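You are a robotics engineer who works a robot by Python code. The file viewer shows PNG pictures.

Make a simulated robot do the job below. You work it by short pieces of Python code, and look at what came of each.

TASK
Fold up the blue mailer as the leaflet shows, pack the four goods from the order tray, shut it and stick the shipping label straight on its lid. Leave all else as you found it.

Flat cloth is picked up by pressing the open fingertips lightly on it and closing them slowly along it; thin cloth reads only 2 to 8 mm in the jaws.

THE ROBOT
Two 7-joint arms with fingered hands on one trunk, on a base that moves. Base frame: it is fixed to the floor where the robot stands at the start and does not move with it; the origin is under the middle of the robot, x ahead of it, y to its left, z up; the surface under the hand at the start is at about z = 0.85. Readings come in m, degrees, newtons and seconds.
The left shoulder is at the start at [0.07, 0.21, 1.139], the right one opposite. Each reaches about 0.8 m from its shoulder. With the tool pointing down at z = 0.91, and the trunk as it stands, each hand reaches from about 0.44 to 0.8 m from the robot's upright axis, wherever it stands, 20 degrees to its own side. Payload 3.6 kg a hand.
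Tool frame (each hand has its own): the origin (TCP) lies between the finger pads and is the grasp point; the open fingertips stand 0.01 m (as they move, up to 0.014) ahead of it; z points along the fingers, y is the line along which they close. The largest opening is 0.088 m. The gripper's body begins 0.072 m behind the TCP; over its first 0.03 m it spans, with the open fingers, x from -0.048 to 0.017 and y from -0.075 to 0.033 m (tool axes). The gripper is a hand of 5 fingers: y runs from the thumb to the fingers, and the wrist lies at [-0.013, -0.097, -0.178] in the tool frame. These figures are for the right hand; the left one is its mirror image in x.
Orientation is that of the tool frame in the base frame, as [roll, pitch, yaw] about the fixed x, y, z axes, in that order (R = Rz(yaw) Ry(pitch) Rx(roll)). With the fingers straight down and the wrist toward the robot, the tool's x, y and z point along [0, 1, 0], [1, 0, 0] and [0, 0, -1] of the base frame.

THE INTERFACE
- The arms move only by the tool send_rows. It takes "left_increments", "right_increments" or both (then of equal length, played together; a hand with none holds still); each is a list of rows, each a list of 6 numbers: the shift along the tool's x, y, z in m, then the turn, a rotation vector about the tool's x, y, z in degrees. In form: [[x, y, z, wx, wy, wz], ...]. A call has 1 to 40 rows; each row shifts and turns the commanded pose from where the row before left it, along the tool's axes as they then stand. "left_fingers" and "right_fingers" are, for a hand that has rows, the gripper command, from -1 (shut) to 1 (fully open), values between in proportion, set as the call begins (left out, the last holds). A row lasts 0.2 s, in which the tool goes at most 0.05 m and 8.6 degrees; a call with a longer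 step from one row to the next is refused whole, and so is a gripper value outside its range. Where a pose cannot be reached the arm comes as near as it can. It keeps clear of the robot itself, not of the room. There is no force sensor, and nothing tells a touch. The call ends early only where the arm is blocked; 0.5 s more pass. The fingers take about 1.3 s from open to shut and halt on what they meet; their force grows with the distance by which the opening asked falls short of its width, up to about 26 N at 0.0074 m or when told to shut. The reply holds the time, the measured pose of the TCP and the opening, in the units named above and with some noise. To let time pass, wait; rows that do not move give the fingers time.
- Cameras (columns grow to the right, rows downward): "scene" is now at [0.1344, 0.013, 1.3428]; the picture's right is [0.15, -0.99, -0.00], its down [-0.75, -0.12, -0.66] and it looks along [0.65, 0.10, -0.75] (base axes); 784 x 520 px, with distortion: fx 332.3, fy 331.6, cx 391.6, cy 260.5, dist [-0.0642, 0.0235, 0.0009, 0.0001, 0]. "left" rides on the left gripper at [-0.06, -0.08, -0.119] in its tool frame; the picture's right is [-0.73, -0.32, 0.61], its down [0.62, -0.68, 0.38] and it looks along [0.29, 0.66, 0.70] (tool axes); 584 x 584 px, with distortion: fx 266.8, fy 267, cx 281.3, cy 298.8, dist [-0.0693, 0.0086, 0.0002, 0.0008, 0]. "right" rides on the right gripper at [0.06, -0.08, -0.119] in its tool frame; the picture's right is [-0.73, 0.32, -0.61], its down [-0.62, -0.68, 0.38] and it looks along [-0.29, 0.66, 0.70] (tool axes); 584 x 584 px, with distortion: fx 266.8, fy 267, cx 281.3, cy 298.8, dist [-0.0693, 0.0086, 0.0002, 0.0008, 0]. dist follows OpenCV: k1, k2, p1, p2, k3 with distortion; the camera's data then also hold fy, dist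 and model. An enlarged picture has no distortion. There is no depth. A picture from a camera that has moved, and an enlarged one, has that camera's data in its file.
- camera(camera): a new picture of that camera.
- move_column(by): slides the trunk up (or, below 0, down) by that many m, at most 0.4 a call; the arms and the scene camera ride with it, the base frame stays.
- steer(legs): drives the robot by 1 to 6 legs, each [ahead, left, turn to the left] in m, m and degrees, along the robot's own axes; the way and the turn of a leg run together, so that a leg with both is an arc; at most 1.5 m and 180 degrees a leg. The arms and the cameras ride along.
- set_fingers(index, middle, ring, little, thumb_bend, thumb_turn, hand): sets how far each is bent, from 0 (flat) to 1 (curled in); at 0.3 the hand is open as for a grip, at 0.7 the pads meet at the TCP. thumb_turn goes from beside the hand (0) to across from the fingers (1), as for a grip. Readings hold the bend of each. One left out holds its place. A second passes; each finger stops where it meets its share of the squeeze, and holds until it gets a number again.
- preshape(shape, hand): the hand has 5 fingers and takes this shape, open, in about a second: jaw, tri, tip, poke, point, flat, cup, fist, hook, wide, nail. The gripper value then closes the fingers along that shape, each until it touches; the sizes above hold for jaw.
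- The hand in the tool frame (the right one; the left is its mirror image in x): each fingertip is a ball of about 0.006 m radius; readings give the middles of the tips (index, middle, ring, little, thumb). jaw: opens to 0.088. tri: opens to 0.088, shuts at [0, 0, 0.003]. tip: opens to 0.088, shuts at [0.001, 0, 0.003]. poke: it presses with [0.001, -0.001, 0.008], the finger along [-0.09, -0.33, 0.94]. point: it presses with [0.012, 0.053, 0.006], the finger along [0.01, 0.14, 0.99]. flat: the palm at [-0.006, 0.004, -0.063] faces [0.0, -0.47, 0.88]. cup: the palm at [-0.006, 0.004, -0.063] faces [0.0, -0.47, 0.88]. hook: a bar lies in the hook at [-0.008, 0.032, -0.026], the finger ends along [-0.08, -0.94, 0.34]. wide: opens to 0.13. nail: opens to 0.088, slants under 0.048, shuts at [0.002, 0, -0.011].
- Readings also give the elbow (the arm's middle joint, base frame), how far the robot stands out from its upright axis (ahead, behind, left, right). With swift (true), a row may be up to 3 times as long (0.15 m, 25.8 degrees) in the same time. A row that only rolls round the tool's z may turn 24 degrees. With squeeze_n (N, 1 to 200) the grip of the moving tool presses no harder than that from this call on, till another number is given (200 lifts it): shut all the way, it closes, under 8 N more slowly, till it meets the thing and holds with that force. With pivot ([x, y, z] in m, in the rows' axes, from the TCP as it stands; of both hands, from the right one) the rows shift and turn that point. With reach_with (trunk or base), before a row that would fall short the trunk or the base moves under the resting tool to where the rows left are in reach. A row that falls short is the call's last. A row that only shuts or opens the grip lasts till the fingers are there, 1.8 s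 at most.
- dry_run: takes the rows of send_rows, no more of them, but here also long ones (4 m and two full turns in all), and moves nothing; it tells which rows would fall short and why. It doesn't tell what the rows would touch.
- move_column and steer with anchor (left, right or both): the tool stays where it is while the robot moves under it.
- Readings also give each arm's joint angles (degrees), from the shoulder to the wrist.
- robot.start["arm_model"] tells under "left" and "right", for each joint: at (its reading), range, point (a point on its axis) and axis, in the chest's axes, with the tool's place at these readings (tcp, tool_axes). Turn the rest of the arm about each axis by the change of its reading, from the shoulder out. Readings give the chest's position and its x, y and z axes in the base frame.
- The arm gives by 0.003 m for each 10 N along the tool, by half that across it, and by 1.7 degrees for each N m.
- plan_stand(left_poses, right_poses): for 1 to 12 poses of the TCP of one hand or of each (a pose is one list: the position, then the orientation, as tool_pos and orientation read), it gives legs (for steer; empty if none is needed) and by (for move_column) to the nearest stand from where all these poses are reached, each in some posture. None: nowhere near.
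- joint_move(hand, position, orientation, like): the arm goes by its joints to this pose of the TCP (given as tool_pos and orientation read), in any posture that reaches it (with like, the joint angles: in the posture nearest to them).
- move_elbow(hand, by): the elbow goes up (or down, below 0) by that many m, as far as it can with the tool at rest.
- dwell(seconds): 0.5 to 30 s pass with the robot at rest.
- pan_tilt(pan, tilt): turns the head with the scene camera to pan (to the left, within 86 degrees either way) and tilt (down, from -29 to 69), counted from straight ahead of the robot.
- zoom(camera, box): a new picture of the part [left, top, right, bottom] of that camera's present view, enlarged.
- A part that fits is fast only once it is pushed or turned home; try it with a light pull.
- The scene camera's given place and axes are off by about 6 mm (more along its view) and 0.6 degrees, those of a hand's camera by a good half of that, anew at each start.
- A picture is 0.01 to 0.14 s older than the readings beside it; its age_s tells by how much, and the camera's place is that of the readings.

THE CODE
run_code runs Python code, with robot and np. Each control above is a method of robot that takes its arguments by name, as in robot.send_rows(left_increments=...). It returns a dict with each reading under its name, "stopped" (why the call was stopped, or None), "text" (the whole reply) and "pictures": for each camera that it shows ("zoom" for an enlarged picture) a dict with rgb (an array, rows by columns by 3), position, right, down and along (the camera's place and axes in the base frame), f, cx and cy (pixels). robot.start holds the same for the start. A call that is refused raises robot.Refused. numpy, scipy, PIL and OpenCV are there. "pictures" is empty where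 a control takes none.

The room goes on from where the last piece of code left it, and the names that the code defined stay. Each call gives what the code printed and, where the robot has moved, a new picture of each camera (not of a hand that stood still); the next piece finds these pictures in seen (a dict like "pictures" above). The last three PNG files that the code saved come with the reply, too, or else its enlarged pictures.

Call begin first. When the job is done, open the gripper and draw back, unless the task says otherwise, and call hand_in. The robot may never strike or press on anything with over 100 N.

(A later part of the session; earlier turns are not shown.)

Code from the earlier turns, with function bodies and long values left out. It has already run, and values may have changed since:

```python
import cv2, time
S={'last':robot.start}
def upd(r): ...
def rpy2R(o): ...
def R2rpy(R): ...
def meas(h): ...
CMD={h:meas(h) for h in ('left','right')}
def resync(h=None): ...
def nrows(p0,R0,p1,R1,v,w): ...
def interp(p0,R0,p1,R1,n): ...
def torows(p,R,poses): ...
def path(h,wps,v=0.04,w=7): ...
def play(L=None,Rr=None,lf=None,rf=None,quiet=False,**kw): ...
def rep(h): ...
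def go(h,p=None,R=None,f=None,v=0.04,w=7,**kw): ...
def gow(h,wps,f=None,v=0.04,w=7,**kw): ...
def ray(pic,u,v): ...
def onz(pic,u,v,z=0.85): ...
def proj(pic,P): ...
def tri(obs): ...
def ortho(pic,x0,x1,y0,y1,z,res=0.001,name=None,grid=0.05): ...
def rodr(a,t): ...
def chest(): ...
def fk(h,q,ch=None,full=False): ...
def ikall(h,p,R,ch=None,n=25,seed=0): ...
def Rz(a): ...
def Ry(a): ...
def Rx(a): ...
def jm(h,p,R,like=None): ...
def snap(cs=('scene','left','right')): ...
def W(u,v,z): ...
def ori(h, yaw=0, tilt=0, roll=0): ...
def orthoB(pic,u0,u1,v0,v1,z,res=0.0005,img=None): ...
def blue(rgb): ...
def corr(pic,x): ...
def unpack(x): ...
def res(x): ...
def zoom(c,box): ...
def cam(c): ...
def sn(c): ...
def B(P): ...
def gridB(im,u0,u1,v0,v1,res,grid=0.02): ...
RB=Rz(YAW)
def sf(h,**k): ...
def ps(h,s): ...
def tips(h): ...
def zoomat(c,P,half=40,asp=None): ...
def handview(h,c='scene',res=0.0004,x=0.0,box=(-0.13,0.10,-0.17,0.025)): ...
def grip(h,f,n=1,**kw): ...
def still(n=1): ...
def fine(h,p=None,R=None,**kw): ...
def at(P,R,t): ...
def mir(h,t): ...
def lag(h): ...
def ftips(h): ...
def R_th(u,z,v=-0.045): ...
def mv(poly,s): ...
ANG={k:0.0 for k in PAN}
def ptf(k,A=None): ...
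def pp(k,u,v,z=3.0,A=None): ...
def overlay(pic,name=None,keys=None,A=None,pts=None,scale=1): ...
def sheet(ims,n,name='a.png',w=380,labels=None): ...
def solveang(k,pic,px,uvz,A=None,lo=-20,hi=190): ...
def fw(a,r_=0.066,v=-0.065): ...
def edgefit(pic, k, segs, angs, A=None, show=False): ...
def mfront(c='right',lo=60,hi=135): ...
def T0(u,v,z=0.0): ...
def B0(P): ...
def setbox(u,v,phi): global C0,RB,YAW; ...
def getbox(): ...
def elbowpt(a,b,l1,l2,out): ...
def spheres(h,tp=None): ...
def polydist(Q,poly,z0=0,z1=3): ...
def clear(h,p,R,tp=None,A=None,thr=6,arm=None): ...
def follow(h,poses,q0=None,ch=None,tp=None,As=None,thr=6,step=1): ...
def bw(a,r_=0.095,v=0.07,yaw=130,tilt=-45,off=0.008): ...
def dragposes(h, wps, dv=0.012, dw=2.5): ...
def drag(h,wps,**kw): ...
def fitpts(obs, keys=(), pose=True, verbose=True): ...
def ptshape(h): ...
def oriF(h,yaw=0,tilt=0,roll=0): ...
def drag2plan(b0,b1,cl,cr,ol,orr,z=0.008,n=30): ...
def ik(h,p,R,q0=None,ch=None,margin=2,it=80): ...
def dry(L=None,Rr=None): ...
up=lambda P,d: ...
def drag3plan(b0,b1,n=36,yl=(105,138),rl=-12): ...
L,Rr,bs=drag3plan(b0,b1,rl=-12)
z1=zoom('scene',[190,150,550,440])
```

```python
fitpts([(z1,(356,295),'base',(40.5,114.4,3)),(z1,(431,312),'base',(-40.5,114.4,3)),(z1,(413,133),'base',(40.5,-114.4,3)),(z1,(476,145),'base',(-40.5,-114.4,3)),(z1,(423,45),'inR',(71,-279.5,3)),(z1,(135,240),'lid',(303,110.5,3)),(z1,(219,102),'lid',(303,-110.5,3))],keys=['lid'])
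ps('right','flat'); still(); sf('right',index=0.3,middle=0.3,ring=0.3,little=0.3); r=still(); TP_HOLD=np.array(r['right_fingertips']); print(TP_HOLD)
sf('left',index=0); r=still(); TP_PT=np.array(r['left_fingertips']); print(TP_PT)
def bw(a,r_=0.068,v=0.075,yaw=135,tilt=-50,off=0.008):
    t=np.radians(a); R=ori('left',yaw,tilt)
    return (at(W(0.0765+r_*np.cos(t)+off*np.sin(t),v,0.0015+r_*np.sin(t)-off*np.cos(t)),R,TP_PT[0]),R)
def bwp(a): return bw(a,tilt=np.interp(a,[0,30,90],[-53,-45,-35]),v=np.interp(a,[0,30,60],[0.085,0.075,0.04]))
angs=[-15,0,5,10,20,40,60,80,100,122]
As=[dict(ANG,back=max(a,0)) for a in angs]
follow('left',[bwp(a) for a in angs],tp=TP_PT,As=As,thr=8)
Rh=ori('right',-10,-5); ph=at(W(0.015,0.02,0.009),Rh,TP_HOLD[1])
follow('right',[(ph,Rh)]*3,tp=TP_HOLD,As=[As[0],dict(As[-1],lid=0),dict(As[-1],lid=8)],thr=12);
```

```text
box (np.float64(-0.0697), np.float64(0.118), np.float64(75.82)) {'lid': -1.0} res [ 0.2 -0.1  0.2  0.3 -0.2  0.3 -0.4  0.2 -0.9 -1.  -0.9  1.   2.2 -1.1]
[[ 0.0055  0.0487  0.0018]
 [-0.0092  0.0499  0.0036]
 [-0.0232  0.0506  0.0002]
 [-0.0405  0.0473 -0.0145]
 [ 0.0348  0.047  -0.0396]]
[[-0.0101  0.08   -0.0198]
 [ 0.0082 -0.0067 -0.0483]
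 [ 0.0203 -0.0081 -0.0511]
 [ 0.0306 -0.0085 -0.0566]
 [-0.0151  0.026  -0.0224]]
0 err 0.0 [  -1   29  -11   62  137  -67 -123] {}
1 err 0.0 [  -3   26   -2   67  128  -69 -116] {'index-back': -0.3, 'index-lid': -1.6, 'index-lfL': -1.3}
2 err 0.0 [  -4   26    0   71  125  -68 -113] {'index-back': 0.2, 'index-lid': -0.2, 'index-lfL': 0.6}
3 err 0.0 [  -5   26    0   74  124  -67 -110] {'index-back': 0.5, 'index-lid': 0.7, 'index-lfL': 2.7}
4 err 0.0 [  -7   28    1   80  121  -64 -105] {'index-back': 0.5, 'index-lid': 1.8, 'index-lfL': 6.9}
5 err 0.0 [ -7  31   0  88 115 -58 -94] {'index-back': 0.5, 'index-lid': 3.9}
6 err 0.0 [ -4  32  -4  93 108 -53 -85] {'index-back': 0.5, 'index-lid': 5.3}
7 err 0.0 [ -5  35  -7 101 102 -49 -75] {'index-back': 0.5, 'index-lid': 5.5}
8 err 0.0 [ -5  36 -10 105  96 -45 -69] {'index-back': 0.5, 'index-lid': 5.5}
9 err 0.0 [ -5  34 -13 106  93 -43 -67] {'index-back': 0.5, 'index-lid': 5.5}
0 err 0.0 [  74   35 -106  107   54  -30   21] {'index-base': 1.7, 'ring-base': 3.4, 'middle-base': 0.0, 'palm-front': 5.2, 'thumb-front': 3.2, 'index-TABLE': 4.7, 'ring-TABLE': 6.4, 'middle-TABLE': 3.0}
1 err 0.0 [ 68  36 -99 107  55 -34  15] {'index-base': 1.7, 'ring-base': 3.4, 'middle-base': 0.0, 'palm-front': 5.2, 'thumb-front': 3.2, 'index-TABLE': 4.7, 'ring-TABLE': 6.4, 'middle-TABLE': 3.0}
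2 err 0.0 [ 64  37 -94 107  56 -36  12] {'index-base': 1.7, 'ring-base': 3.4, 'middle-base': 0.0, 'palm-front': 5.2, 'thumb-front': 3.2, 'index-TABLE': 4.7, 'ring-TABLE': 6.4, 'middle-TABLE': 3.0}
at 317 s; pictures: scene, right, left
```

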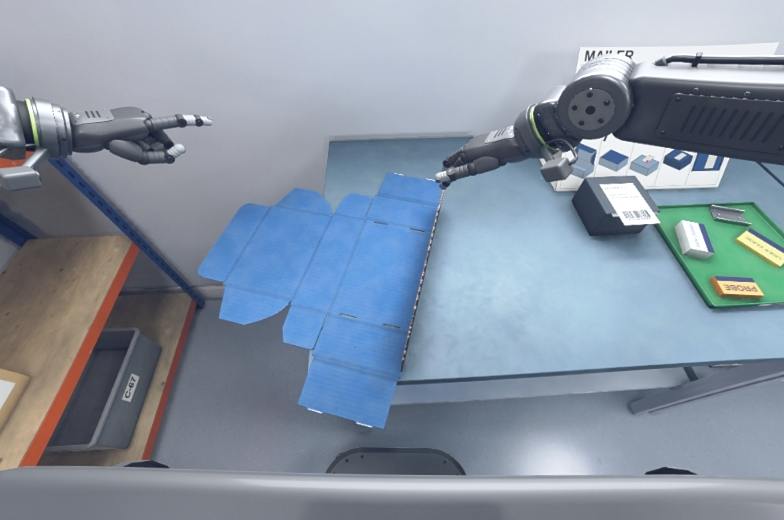

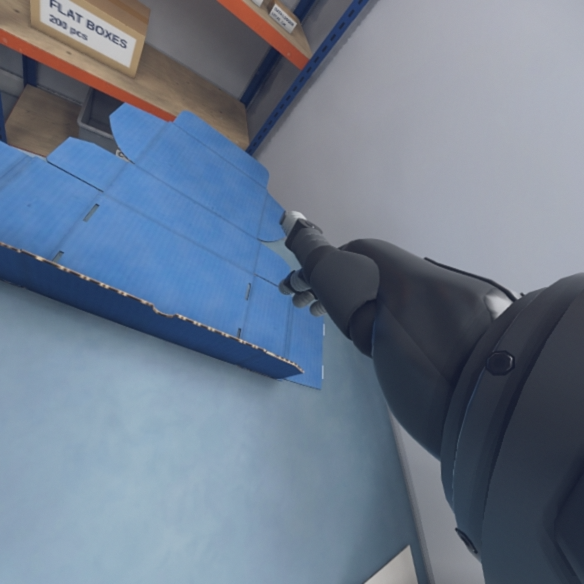

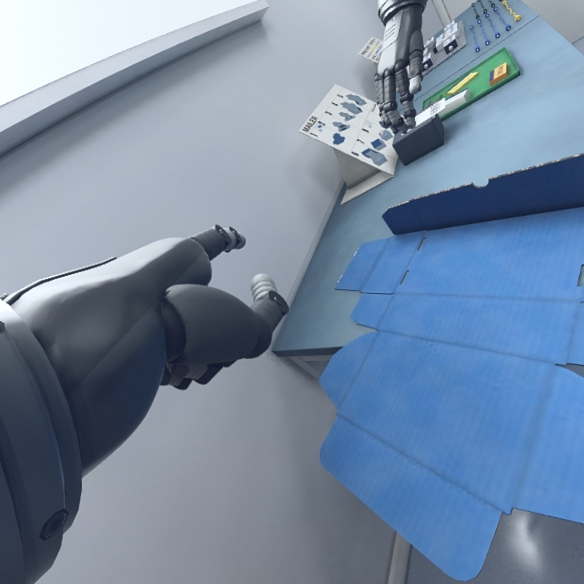

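```python
gow('right',[up((ph,Rh),0.12),(*up((ph,Rh),0.015),0.02)],quiet=True); fine('right')
go('right',*up((ph,Rh),-0.003),v=0.004); print(ftips('right'))
R0_=bwp(-15)[1]
wa=[(at(W(0.19,0.225,0.12),R0_,TP_PT[0]),R0_),(at(W(0.19,0.225,-0.025),R0_,TP_PT[0]),R0_),(at(W(0.146,0.085,-0.025),R0_,TP_PT[0]),R0_)]
Pth=path('left',wa,0.03,6)
follow('left',Pth,tp=TP_PT,thr=12,step=2); print(len(Pth))
q=S['last']['left_joint angles']
for P_ in Pth:
    q,e=ik('left',*P_,q); pts=fk('left',q,full=True)[2]
print('elbow',pts[3],'wrist',pts[5])
dry(L=Pth+[bwp(a) for a in np.arange(0,123,10)]);
```

```text
right pos [0.4179 0.2838 0.8727] err mm [ 0.7 -0.6 -0.5] rot err [-0.1  0.1 -0. ] open 0.0364 t 321.3
right pos [0.418  0.2831 0.8576] err mm [ 0.8 -1.3  2.4] rot err [ 0.3 -0.1  0.2] open 0.0364 t 322.7
[[15.1 33.9 10.3]
 [14.2 20.   9. ]
 [11.9  5.3 12.1]
 [ 5.  -9.  27.5]
 [14.7 63.7 51.4]]
0 err 0.0 [ 60  89 -63 107 133 -41 -54] {}
2 err 0.0 [ 74  95 -90 113 156 -33 -82] {}
4 err 0.0 [ 121  105 -142  114  157  -37  -94] {}
6 err 17.4 [ 117  113 -145  116  162  -41 -108] {}
8 err 48.2 [ 112  120 -145  117  162  -48 -116] {}
10 err 86.5 [ 107  121 -145  116  162  -50 -121] {}
12 err 129.0 [ 102  117 -145  115  162  -45 -124] {}
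14 err 171.8 [  98  111 -145  115  162  -40 -126] {}
16 err 189.4 [  97  104 -145  121  162  -24 -123] {}
18 err 0.0 [  -4   32  -12   62  142  -69 -126] {}
19 err 0.0 [   0   25   -4   59  129  -72 -121] {}
20
elbow [0.0491 0.5935 0.9428] wrist [0.2793 0.6695 0.7788]
every row is in reach
left fingertips at the last pose, as now bent (base frame): [[0.43, 0.366, 0.914], [0.393, 0.447, 0.888], [0.401, 0.458, 0.89], [0.408, 0.465, 0.893], [0.399, 0.4, 0.885]]
at 323 s; pictures: scene, right
```

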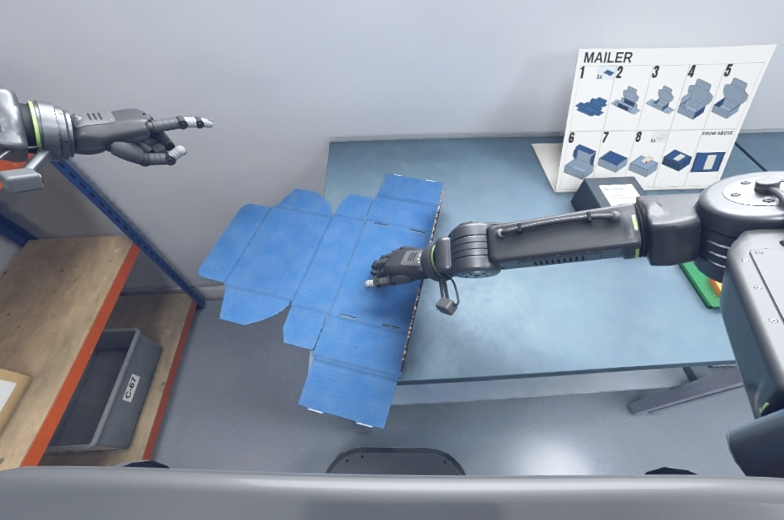

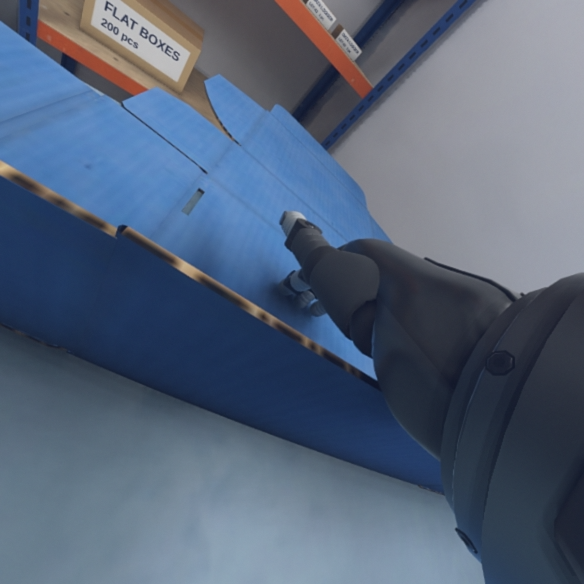

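```python
print(S['last']['left_joint angles'],S['last']['left_elbow'])
r=upd(robot.move_elbow(hand='left',by=-0.15)); print(r['left_joint angles'],r['left_elbow'])
gow('left',wa[:1],v=0.025,w=5); print(S['last']['left_joint angles'],S['last']['left_elbow'])
gow('left',wa[1:2],v=0.02); print(S['last']['left_joint angles'],S['last']['left_elbow'])
```

```text
[66.5, 84.2, -62.0, 102.7, 124.7, -48.2, -43.9] [0.0643, 0.7706, 1.2114]
[25.0, 54.0, 6.7, 102.7, 93.0, -80.3, -31.7] [0.1132, 0.7239, 1.0702]
left pos [0.257  0.565  0.8947] err mm [ 1.3 -0.3  0.5] rot err [ 0.1 -0.  -0. ] open 0.0396 t 328.0
[-36.5, 31.4, 26.4, 103.8, 133.4, -72.9, -100.5] [-0.1116, 0.6247, 0.9998]
left pos [0.2575 0.5656 0.7494] err mm [1.8 0.3 0.2] rot err [ 0.1 -0.   0.1] open 0.0396 t 330.5
[-21.2, 32.4, 5.5, 68.2, 137.8, -80.2, -126.4] [-0.0488, 0.6242, 0.9682]
at 330 s; pictures: scene, left
```

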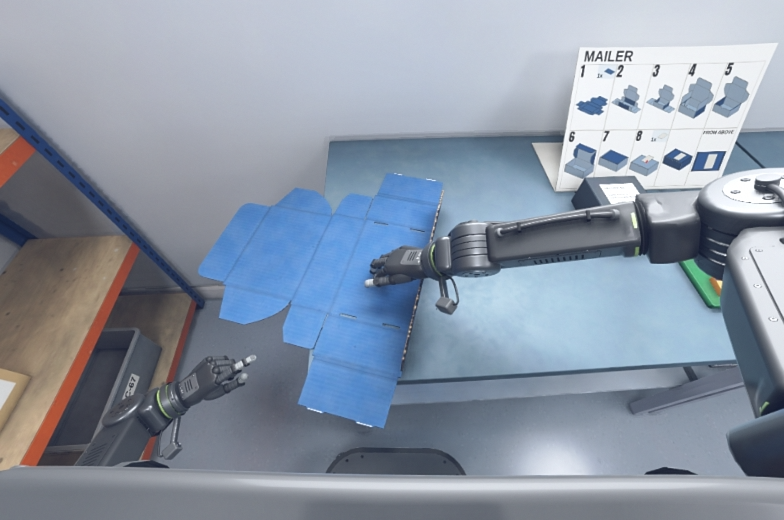

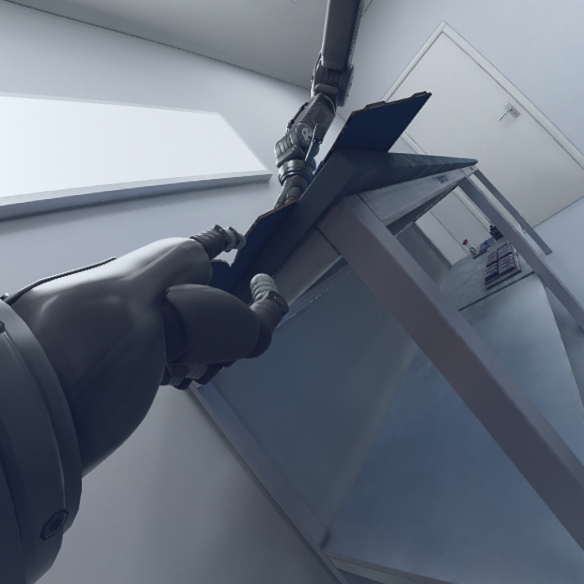

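```python
gow('left',wa[2:],v=0.015); i0=cam('left')
play(L=path('left',[bwp(-3)],0.004)+[bwp(a) for a in np.arange(0,46,2.5)])
print(ftips('left')[0],ftips('right')[1],lag('right'),S['last']['left_bend'])
A=dict(ANG,back=45,lid=0)
overlay(zoom('scene',[190,120,550,410]),'a.png',A=A);
```

```text
left pos [0.3897 0.5008 0.7491] err mm [ 2.5  0.5 -0.1] rot err [ 0.1  0.2 -0.1] open 0.0396 t 334.1
left pos [0.4072 0.4933 0.8248] err mm [ 3.1  2.1 -0.5] rot err [-0.1  0.5  0.6] open 0.0367 t 339.4
[135.7  50.6  38.2] [13.7 20.4  9. ] [ 0.2745 -0.8397  3.0628] [0.04, 1.0, 1.0, 1.0, 0.99, 0.87]
at 340 s; pictures: scene, right, left, a.png
```

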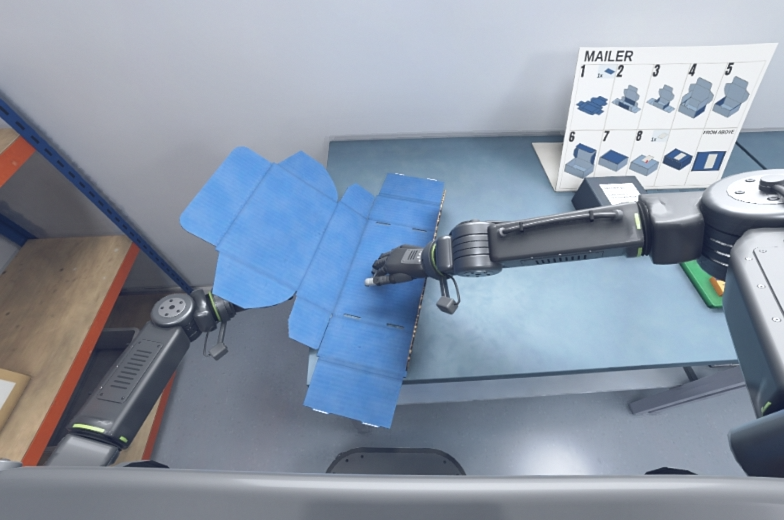

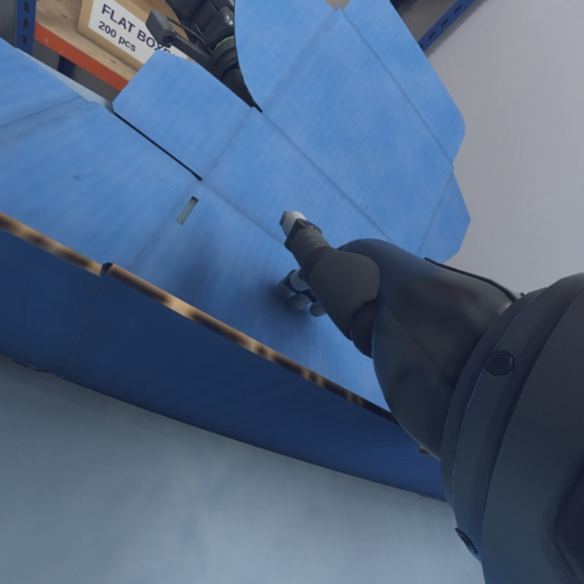

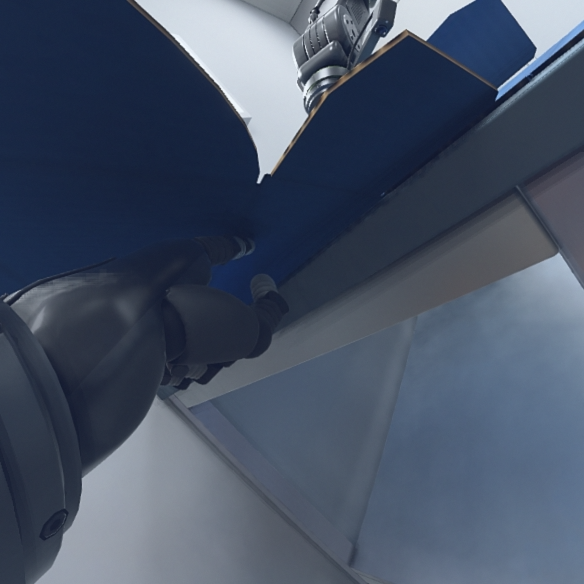

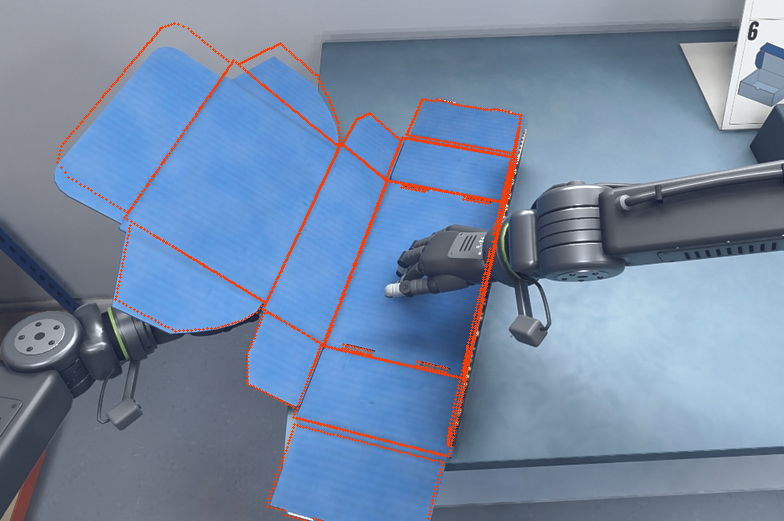

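```python
go('right',CMD['right'][0]-[0,0,0.001],quiet=True)
def bwp(a): return bw(a,tilt=np.interp(a,[0,30,90],[-53,-45,-35]),v=np.interp(a,[0,30,45,65],[0.085,0.075,0.0575,0.025]))
play(L=[bwp(a) for a in np.arange(47,106,2.5)])
print(ftips('left')[0],ftips('right')[1],lag('right'),S['last']['left_bend'])
A=dict(ANG,back=104,lid=0)
overlay(zoom('scene',[230,60,640,410]),'a.png',A=A);
```

```text
left pos [0.4229 0.4323 0.8562] err mm [ 1.4  1.5 -1. ] rot err [-0.1  0.2 -0.1] open 0.0357 t 346.7
[69.1 24.6 62.1] [15.  13.8  9.7] [-0.2659 -0.6205  1.4628] [0.05, 1.0, 1.0, 1.0, 0.99, 0.87]
at 347 s; pictures: scene, right, left, a.png
```

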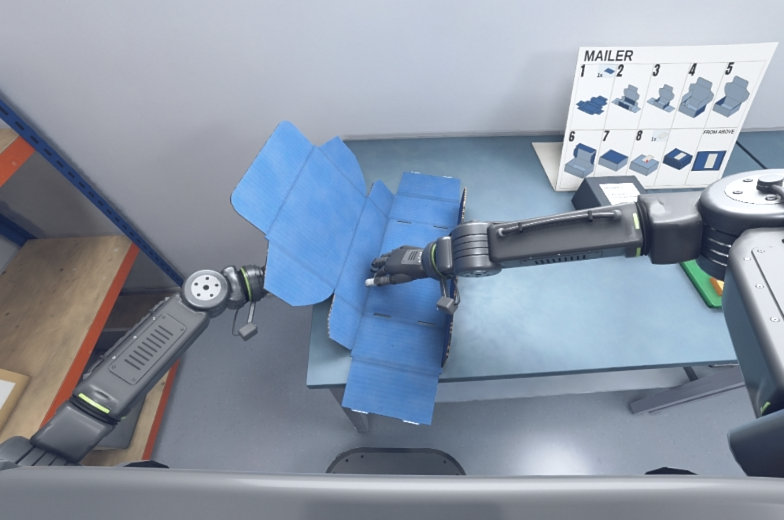

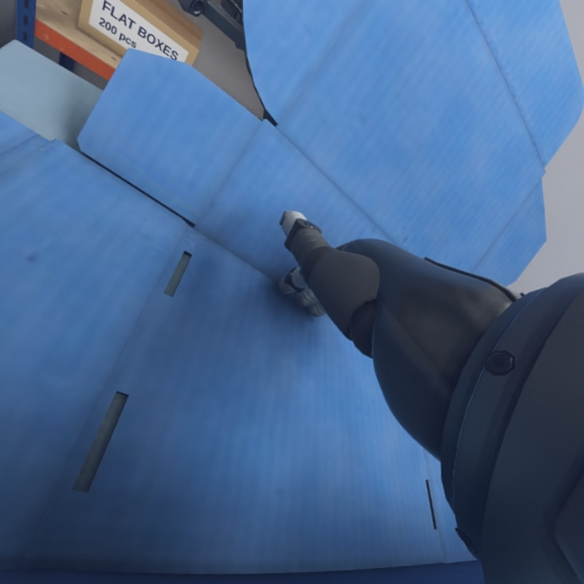

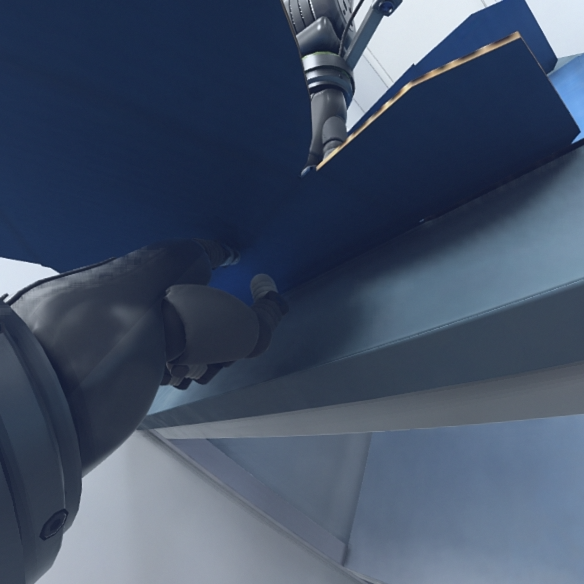

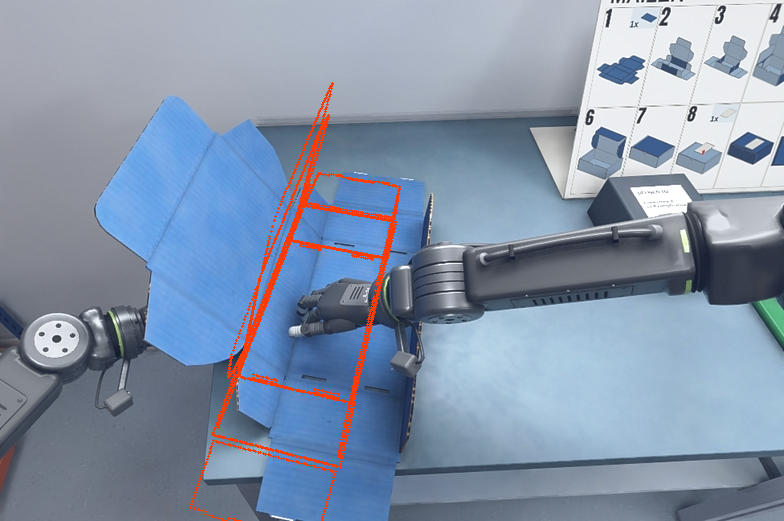

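```python
pr=sn('right'); ANG['back']=75
fitpts([(pr,(178,273),'base',(40.5,114.4,3)),(pr,(102,441),'base',(-40.5,114.4,3)),(pr,(432,505),'base',(-40.5,-114.4,3)),(pr,(264,120),'back',(154,118,3)),(pr,(542,176),'lid',(303,-110.5,3))],keys=['back','lid'])
print(ftips('left')[0],ftips('right'))
a0=ANG['back']
def bwp(a,v=0.025): return bw(a,tilt=np.interp(a,[0,30,90],[-53,-45,-35]),v=v)
play(L=path('left',[bwp(a0-4)],0.004)+[bwp(a) for a in np.arange(a0-6,a0-32,-3)])
go('right',CMD['right'][0]+RB@[-0.02,0,0.10],v=0.015)
ps('right','flat'); r=still(); TP_FLAT=np.array(r['right_fingertips']); print(TP_FLAT)
z1=zoom('scene',[230,100,600,440])
```

```text
box (np.float64(-0.0635), np.float64(0.0582), np.float64(78.46)) {'back': 56.7, 'lid': -5.3} res [-0.2  2.4 -0.2 -0.8 -2.7  0.   0.7  0.6 -0.  -0.8]
[127.5  39.4  62.1] [[71.8 51.2  7.1]
 [73.  31.1  9.7]
 [70.4 23.2 10.1]
 [61.4  8.5 26.2]
 [75.6 81.3 49.7]]
STOPPED stopped in row 17 (left hand): the arm was blocked; the commanded pose is now the measured one
t: 351.6
left_tool_pos: [0.4442, 0.4383, 0.8289]
left_orientation: [136.2, 0.5, 39.0]
left_opening: 0.0373
left_shape: fingers
left_bend: [0.0, 1.0, 1.0, 1.0, 1.0, 0.86]
left_fingertips: [[-0.0068, 0.0848, -0.0256], [0.0082, -0.0067, -0.0483], [0.0203, -0.0081, -0.0511], [0.0306, -0.0085, -0.0566], [-0.0148, 0.0321, -0.0302]]
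left_joint angles: [0.3, 31.7, -14.6, 90.0, 115.1, -42.5, -90.3]
left_elbow: [0.0481, 0.6224, 0.9522]
right_tool_pos: [0.4186, 0.2831, 0.858]
right_orientation: [173.9, -0.1, 160.9]
right_opening: 0.039
right_shape: fingers
right_bend: [0.28, 0.31, 0.3, 0.31, 0.34, 0.15]
right_fingertips: [[-0.0005, 0.0516, 0.0003], [-0.009, 0.0489, 0.0028], [-0.0228, 0.0511, 0.0004], [-0.0393, 0.0466, -0.0162], [0.0348, 0.047, -0.0396]]
right_joint angles: [81.3, 33.3, -116.2, 107.1, 48.5, -22.6, 31.9]
right_elbow: [0.3389, -0.079, 1.161]
left joints allow a turn about the tool's z of: [150.0, -80.0]
trunk travel left (down, up): [-0.754, 0.186]
robot x, y, heading: [-0.0286, 0.2509, 4.3]
stands out: [0.512, 0.267, 0.436, 0.428]
chest position: [-0.0237, 0.2493, 1.2173]
chest axes: [[0.997, 0.0773, -0.0003], [-0.0773, 0.997, -0.0006], [0.0002, 0.0006, 1.0]]
head pan, tilt: [0.0, 55.1]
stopped in row 17 (left hand): the arm was blocked; the commanded pose is now the measured one
left pos [0.4442 0.4383 0.8289] err mm [0. 0. 0.] rot err [0. 0. 0.] open 0.0373 t 351.6
right pos [0.4181 0.2663 0.9553] err mm [ 1.7  3.1 -2.7] rot err [-0.5 -0.   0.1] open 0.0401 t 354.8
[[ 0.0099  0.0777 -0.0172]
 [-0.0084  0.0889 -0.0166]
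 [-0.0273  0.0823 -0.0194]
 [-0.046   0.0641 -0.0305]
 [ 0.0339  0.0477 -0.0401]]
at 356 s; pictures: scene, right, left, 364_zoom.png
```

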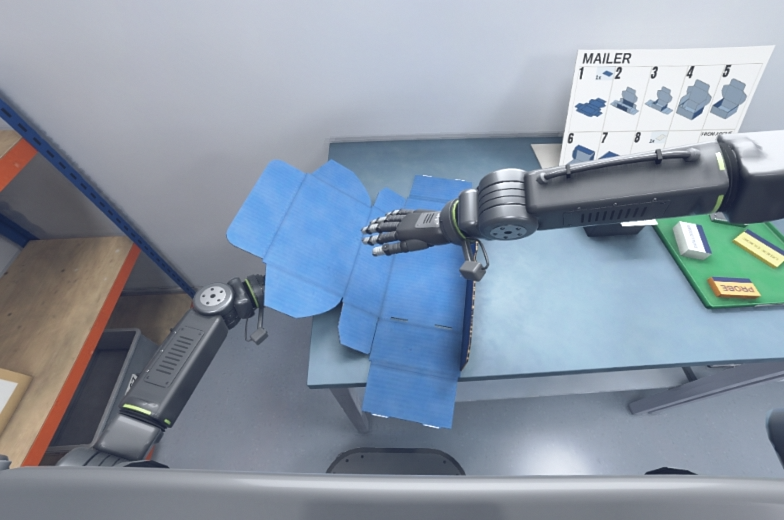

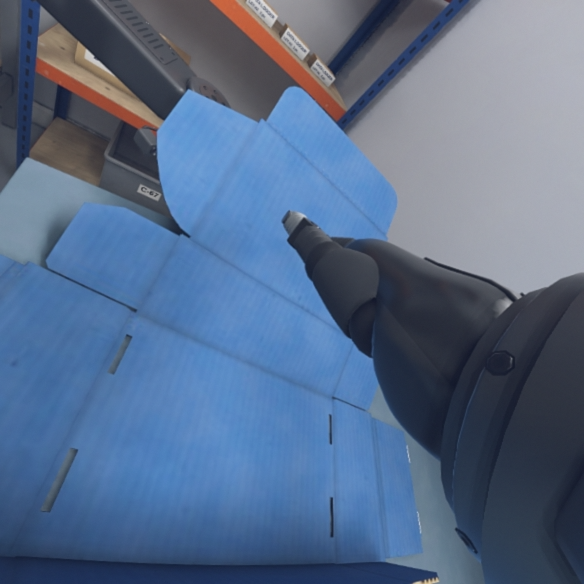

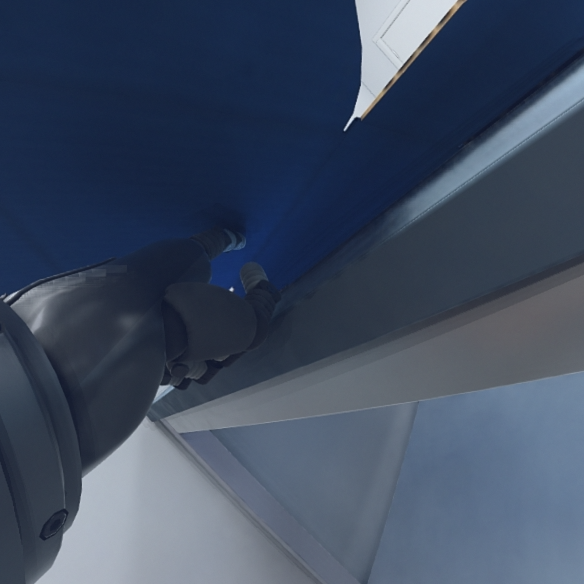

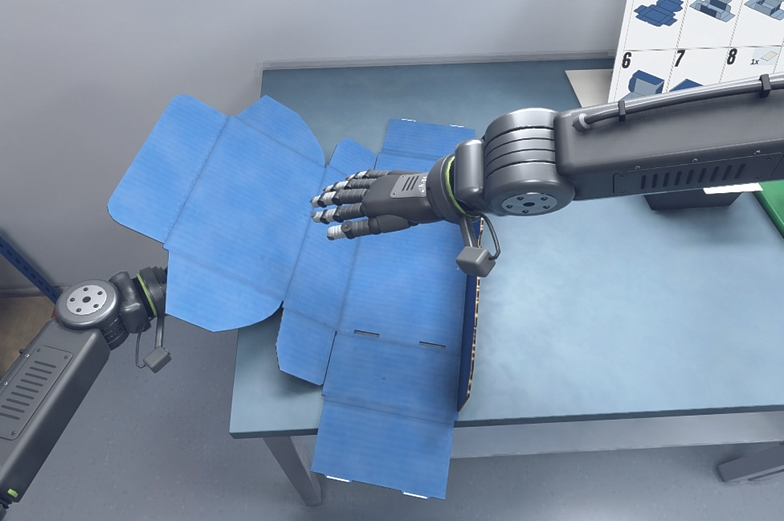

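```python
go('left',CMD['left'][0]+[0,0,0.014]+RB@[0.012,0,0],v=0.005); still()
print(S['last']['left_fingertips'])
fitpts([(z1,(367,333),'base',(40.5,114.4,3)),(z1,(432,344),'base',(-40.5,114.4,3)),(z1,(389,121),'inR',(71,-279.5,3)),(z1,(312,470),'inL',(71,279.5,3)),(z1,(445,499),'inL',(-71,279.5,3)),(z1,(163,246),'lid',(303,110.5,3)),(z1,(229,116),'lid',(303,-110.5,3)),(z1,(282,309),'back',(154,118,3))],keys=['back','lid'])
print(clear('left',*meas('left'),thr=12))
def chk(h,poses,tp=None,As=None,thr=5):
    worst={}
    for i,(p,R) in enumerate(poses):
        for k,d in clear(h,p,R,tp,As[i] if As else None,thr).items():
            if k not in worst or d<worst[k][0]: worst[k]=(d,i)
    return worst
def safe(h,poses,tp=None,lim=-3.5):
    w=chk(h,poses,tp); bad={k:v for k,v in w.items() if (k.endswith('TABLE') or k.endswith('PRN')) and v[0]<lim}
    if bad: raise Exception('would hit: %s'%bad)
_play=play
def play(L=None,Rr=None,**kw):
    if L: safe('left',L)
    if Rr: safe('right',Rr)
    return _play(L=L,Rr=Rr,**kw)
for tilt in (0,4,8):
    Rh=ori('right',0,tilt); ph=at(W(0.064,0.02,0.009),Rh,TP_FLAT[1])
    print(tilt,clear('right',ph,Rh,TP_FLAT,dict(ANG,back=122,lid=2),thr=8),ik('right',ph,Rh))
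```

```text
left pos [0.4452 0.4479 0.8401] err mm [-0.3 -2.3 -2.8] rot err [-0.2 -0.4 -0.1] open 0.0459 t 358.5
[[-0.0102, 0.0845, -0.0241], [0.0082, -0.0067, -0.0483], [0.0203, -0.0081, -0.0511], [0.0306, -0.0085, -0.0566], [-0.0148, 0.026, -0.0229]]
box (np.float64(-0.0722), np.float64(0.0306), np.float64(79.03)) {'back': 29.2, 'lid': 3.8} res [-0.4  0.3  0.1  0.6  0.4 -2.8 -1.1  0.5  0.8 -0.5  0.2  2.5  0.9 -1.4 -0.6 -1.1]
{'index-lid': -6.0}
0 {'index-base': 0.6, 'ring-base': 2.8, 'middle-base': 0.0, 'palm-front': 3.1, 'wrist-front': -0.1, 'ring-back': 3.2, 'middle-back': -0.9, 'index-TABLE': 3.6, 'ring-TABLE': 5.8, 'middle-TABLE': 3.0} (array([  75.9362,   42.7724, -108.3465,   99.8619,   94.3038,  -30.8081,  -32.0157]), 3.3422748172208285e-07)
4 {'index-base': 1.4, 'ring-base': 3.3, 'middle-base': 0.0, 'index-back': 5.3, 'ring-back': 2.8, 'middle-back': -0.9, 'little-back': 7.0, 'wrist-tuck': 6.5, 'index-TABLE': 4.4, 'ring-TABLE': 6.3, 'middle-TABLE': 3.0} (array([  78.174 ,   41.3951, -109.0188,  100.6457,   90.3955,  -34.7023,  -26.0831]), 2.2270796188415734e-07)
8 {'index-base': 2.2, 'ring-base': 3.7, 'middle-base': 0.0, 'index-back': 2.4, 'ring-back': 2.4, 'middle-back': -2.4, 'little-back': 4.4, 'index-lid': 7.4, 'ring-lid': 7.5, 'middle-lid': 5.5, 'wrist-lid': -2.0, 'wrist-tuck': -10.5, 'index-TABLE': 5.2, 'ring-TABLE': 6.7, 'middle-TABLE': 3.0} (array([  80.0566,   39.7927, -109.3232,  101.0841,   87.7526,  -38.9411,  -21.4677]), 1.5046781639155876e-07)
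at 359 s; pictures: scene, left
```

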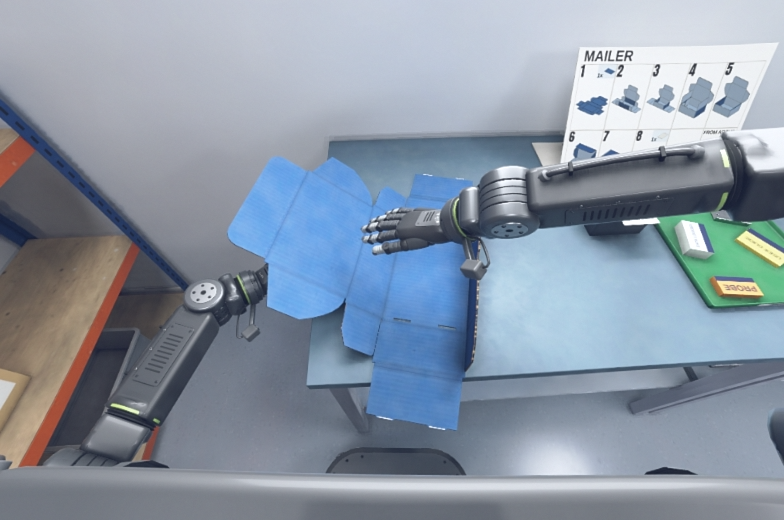

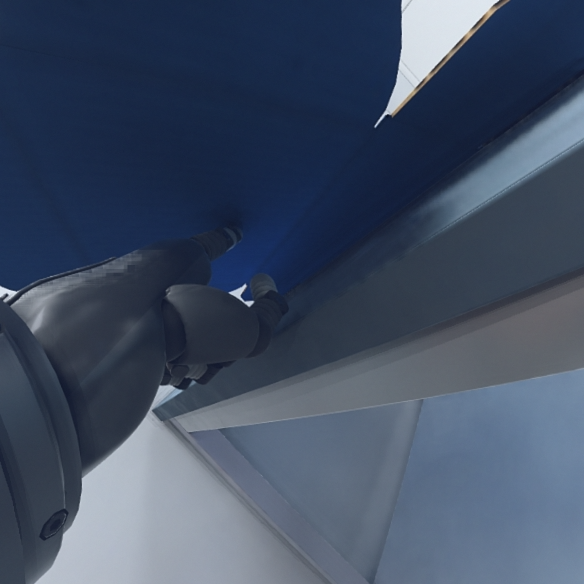

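```python
def slotfit(pics,rng=0.02,dphi=4,verbose=True):
    u0,v0,p0=getbox(); res=0.0005; m=rng+0.02; tot={}
    maps=[]
    for pic in pics:
        I=orthoB(pic,-0.06-m,0.06+m,-0.12-m,0.12+m,0.003,res,img=np.ascontiguousarray(pic['rgb'][...,2])).astype(np.float32)
        bh=cv2.morphologyEx(I,cv2.MORPH_BLACKHAT,np.ones((1,19),np.uint8)); maps.append(np.clip(bh,0,45))
    M=sum(maps); n=int(rng/res); best=(-1e9,)
    for dp in np.arange(-dphi,dphi+0.01,0.25):
        T=np.zeros((M.shape[0]-2*n,M.shape[1]-2*n),np.float32); c,s=np.cos(np.radians(dp)),np.sin(np.radians(dp))
        for su in (-40.5,40.5):
            for sv in (-114.4,114.4):
                for hu,hv,val in ((23,5,-0.45),(15.5,2.2,1)):
                    Q=np.array([(su-hu,sv-hv),(su+hu,sv-hv),(su+hu,sv+hv),(su-hu,sv+hv)])/1000; Q=Q@np.array([[c,s],[-s,c]])
                    px=np.stack([(0.12+m-Q[:,1])/res-n,(0.06+m-Q[:,0])/res-n],1); cv2.fillPoly(T,[np.round(px*16).astype(np.int32)],val,shift=4)
        r=cv2.matchTemplate(M,T,cv2.TM_CCORR); _,mx,_,(cc,rr)=cv2.minMaxLoc(r)
        if mx>best[0]: best=(mx,(n-rr)*res,(n-cc)*res,dp)
    b=B0(W(best[1],best[2],0)); setbox(b[0],b[1],p0+best[3])
    if verbose: print('slotfit score %.0f shift mm %.1f %.1f dphi %.2f'%(best[0]/500,best[1]*1000,best[2]*1000,best[3]),[float(x) for x in getbox()])
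def boxzoom(half=95): return zoomat('scene',W(0,0,0.03),half)
slotfit([boxzoom(),cam('right')])
Rh=ori('right',0,3); ph=at(W(0.062,0.02,0.009),Rh,TP_FLAT[1])
gow('right',[up((ph,Rh),0.07),(*up((ph,Rh),0.012),0.015)],quiet=True); fine('right')
go('right',*up((ph,Rh),-0.004),v=0.004); print(ftips('right'),ftips('left')[0])
overlay(cam('right'),'a.png');
```

```text
slotfit score 176 shift mm -4.0 -1.5 dphi 0.75 [-0.0715, 0.0264, 79.78]
right pos [0.4357 0.1939 0.8582] err mm [ 0.1 -0.4 -0.9] rot err [-0.4 -0.2  0. ] open 0.0 t 364.1
right pos [0.4362 0.1951 0.8435] err mm [0.6 0.8 0.4] rot err [ 0.3 -0.3  0. ] open 0.0 t 365.5
[[ 52.4  38.    7.5]
 [ 63.8  18.9   7.4]
 [ 56.3   0.7   9.1]
 [ 38.6 -18.   21.2]
 [ 22.7  62.   31.1]] [186.9  16.7  60.6]
at 365 s; pictures: scene, right, a.png
```

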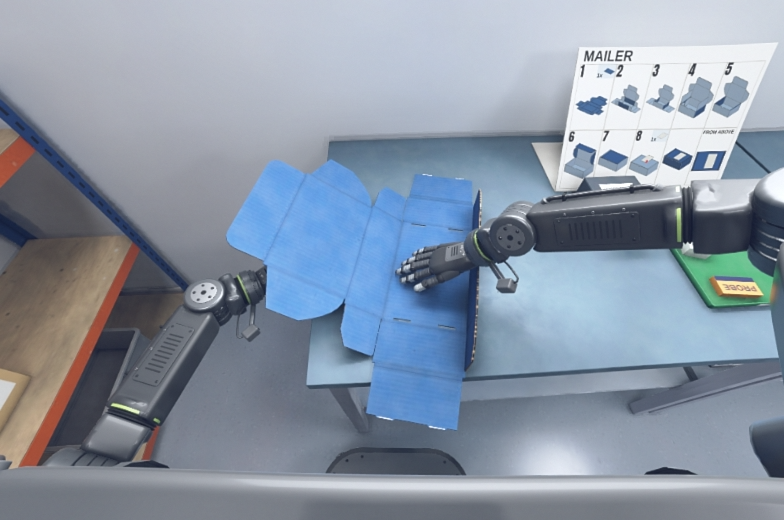

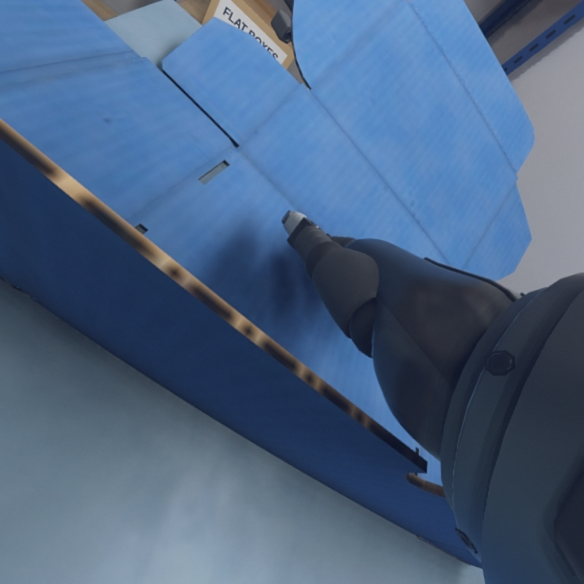

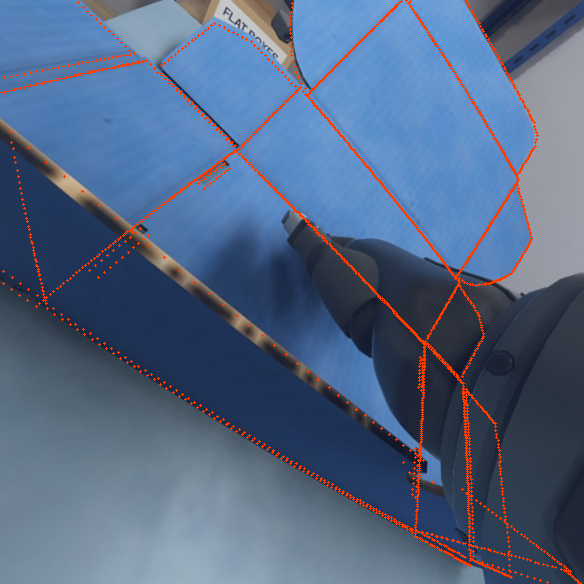

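```python
def bwp(a,v=0.018): return bw(a,r_=np.interp(a,[30,75],[0.125,0.070]),tilt=np.interp(a,[30,90],[-44,-28]),v=v,yaw=138,off=0.008)
angs=np.arange(33,101,2.5); P=[bwp(a) for a in angs]
print(chk('left',P,As=[dict(ANG,back=a,lid=0) for a in angs],thr=8)); print(chk('left',[bwp(a) for a in (110,122,128)],As=[dict(ANG,back=a,lid=0) for a in (110,122,128)],thr=8))
play(L=path('left',[P[0]],0.004,2)+P)
print(ftips('right'),ftips('left')[0]); slotfit([cam('right'),boxzoom()])
overlay(zoom('scene',[270,60,680,410]),'a.png',A=dict(ANG,back=98,lid=0));
```

```text
{'index-lid': (-0.2, 0), 'index-back': (-0.1, 15)}
{'index-back': (0.1, 0), 'index-lid': (3.3, 0)}
left pos [0.4243 0.3444 0.8661] err mm [-1.2 -3.  -0.6] rot err [-1.1 -1.3  0.2] open 0.0401 t 372.2
[[ 56.5  37.8  11. ]
 [ 64.6  19.    6.3]
 [ 58.1   0.1  10.1]
 [ 40.4 -18.5  22.1]
 [ 24.6  61.4  32. ]] [70.2 18.9 74.1]
slotfit score 201 shift mm -1.5 2.0 dphi -0.50 [-0.0738, 0.0253, 79.28]
at 372 s; pictures: scene, left, a.png
```

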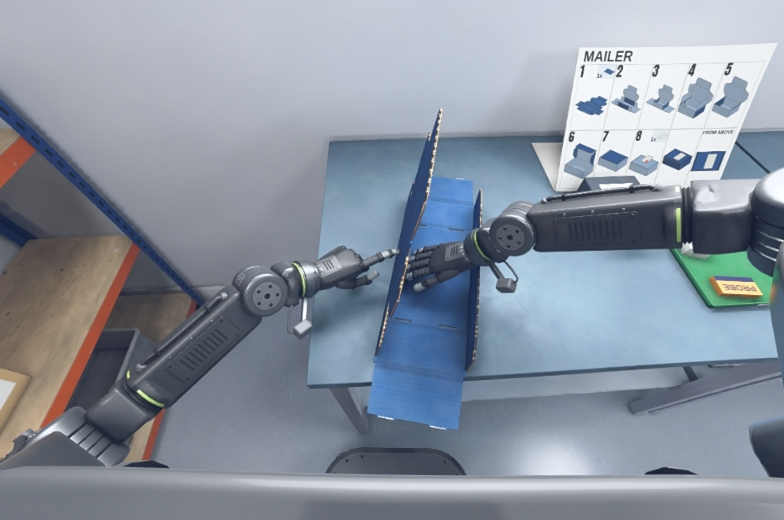

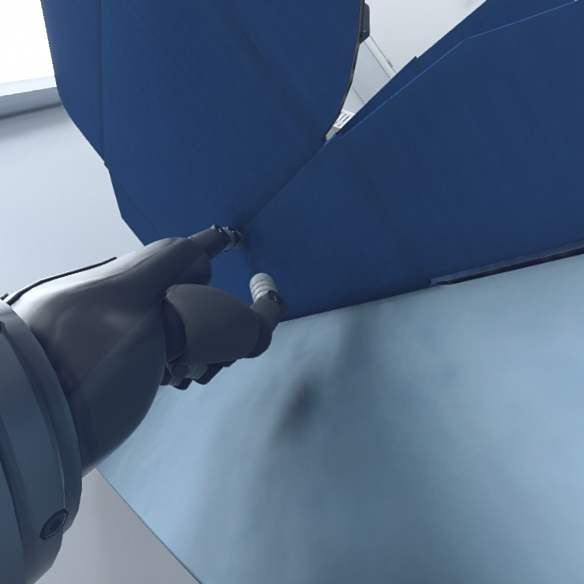

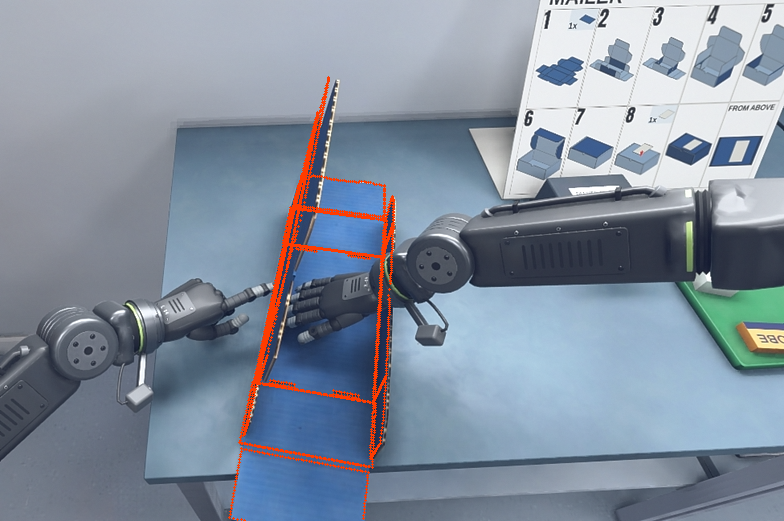

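```python
def bwp(a,v=0.018): return bw(a,r_=np.interp(a,[30,75],[0.125,0.067]),tilt=np.interp(a,[30,90],[-44,-28]),v=v,yaw=138,off=0.008)
play(L=[bwp(a) for a in np.arange(101,118.1,1.7)]); still(10)
i1=zoom('scene',[330,80,600,410])
print(ftips('right')[1],ftips('left')[0])
P=[bwp(a) for a in np.arange(115,74,-3)]; play(L=P); still(4)
z1=zoom('scene',[300,80,570,410]); sheet([i1,z1],2,w=min(560,z1['rgb'].shape[1])); print(z1['rgb'].shape)
BE=[((83,189.5),(136.5,189.5)),((136.5,189.5),(149,165)),((149,165),(151.5,118))]
ANG['lid']=0
print('back',edgefit(z1,'back',BE,np.arange(60,125,0.5)))
```

```text
left pos [0.4223 0.3242 0.8573] err mm [-0.4 -2.8 -2.1] rot err [-0.8 -0.9  0.3] open 0.0419 t 375.1
[65.9 17.9  6.1] [47.4 18.8 70.1]
left pos [0.43   0.3693 0.8531] err mm [ 0.5 -2.8 -2.6] rot err [-0.3 -0.4 -0.1] open 0.0399 t 383.6
(521, 784, 3)
back (90.5, 25.5)
at 386 s; pictures: scene, left, a.png
```

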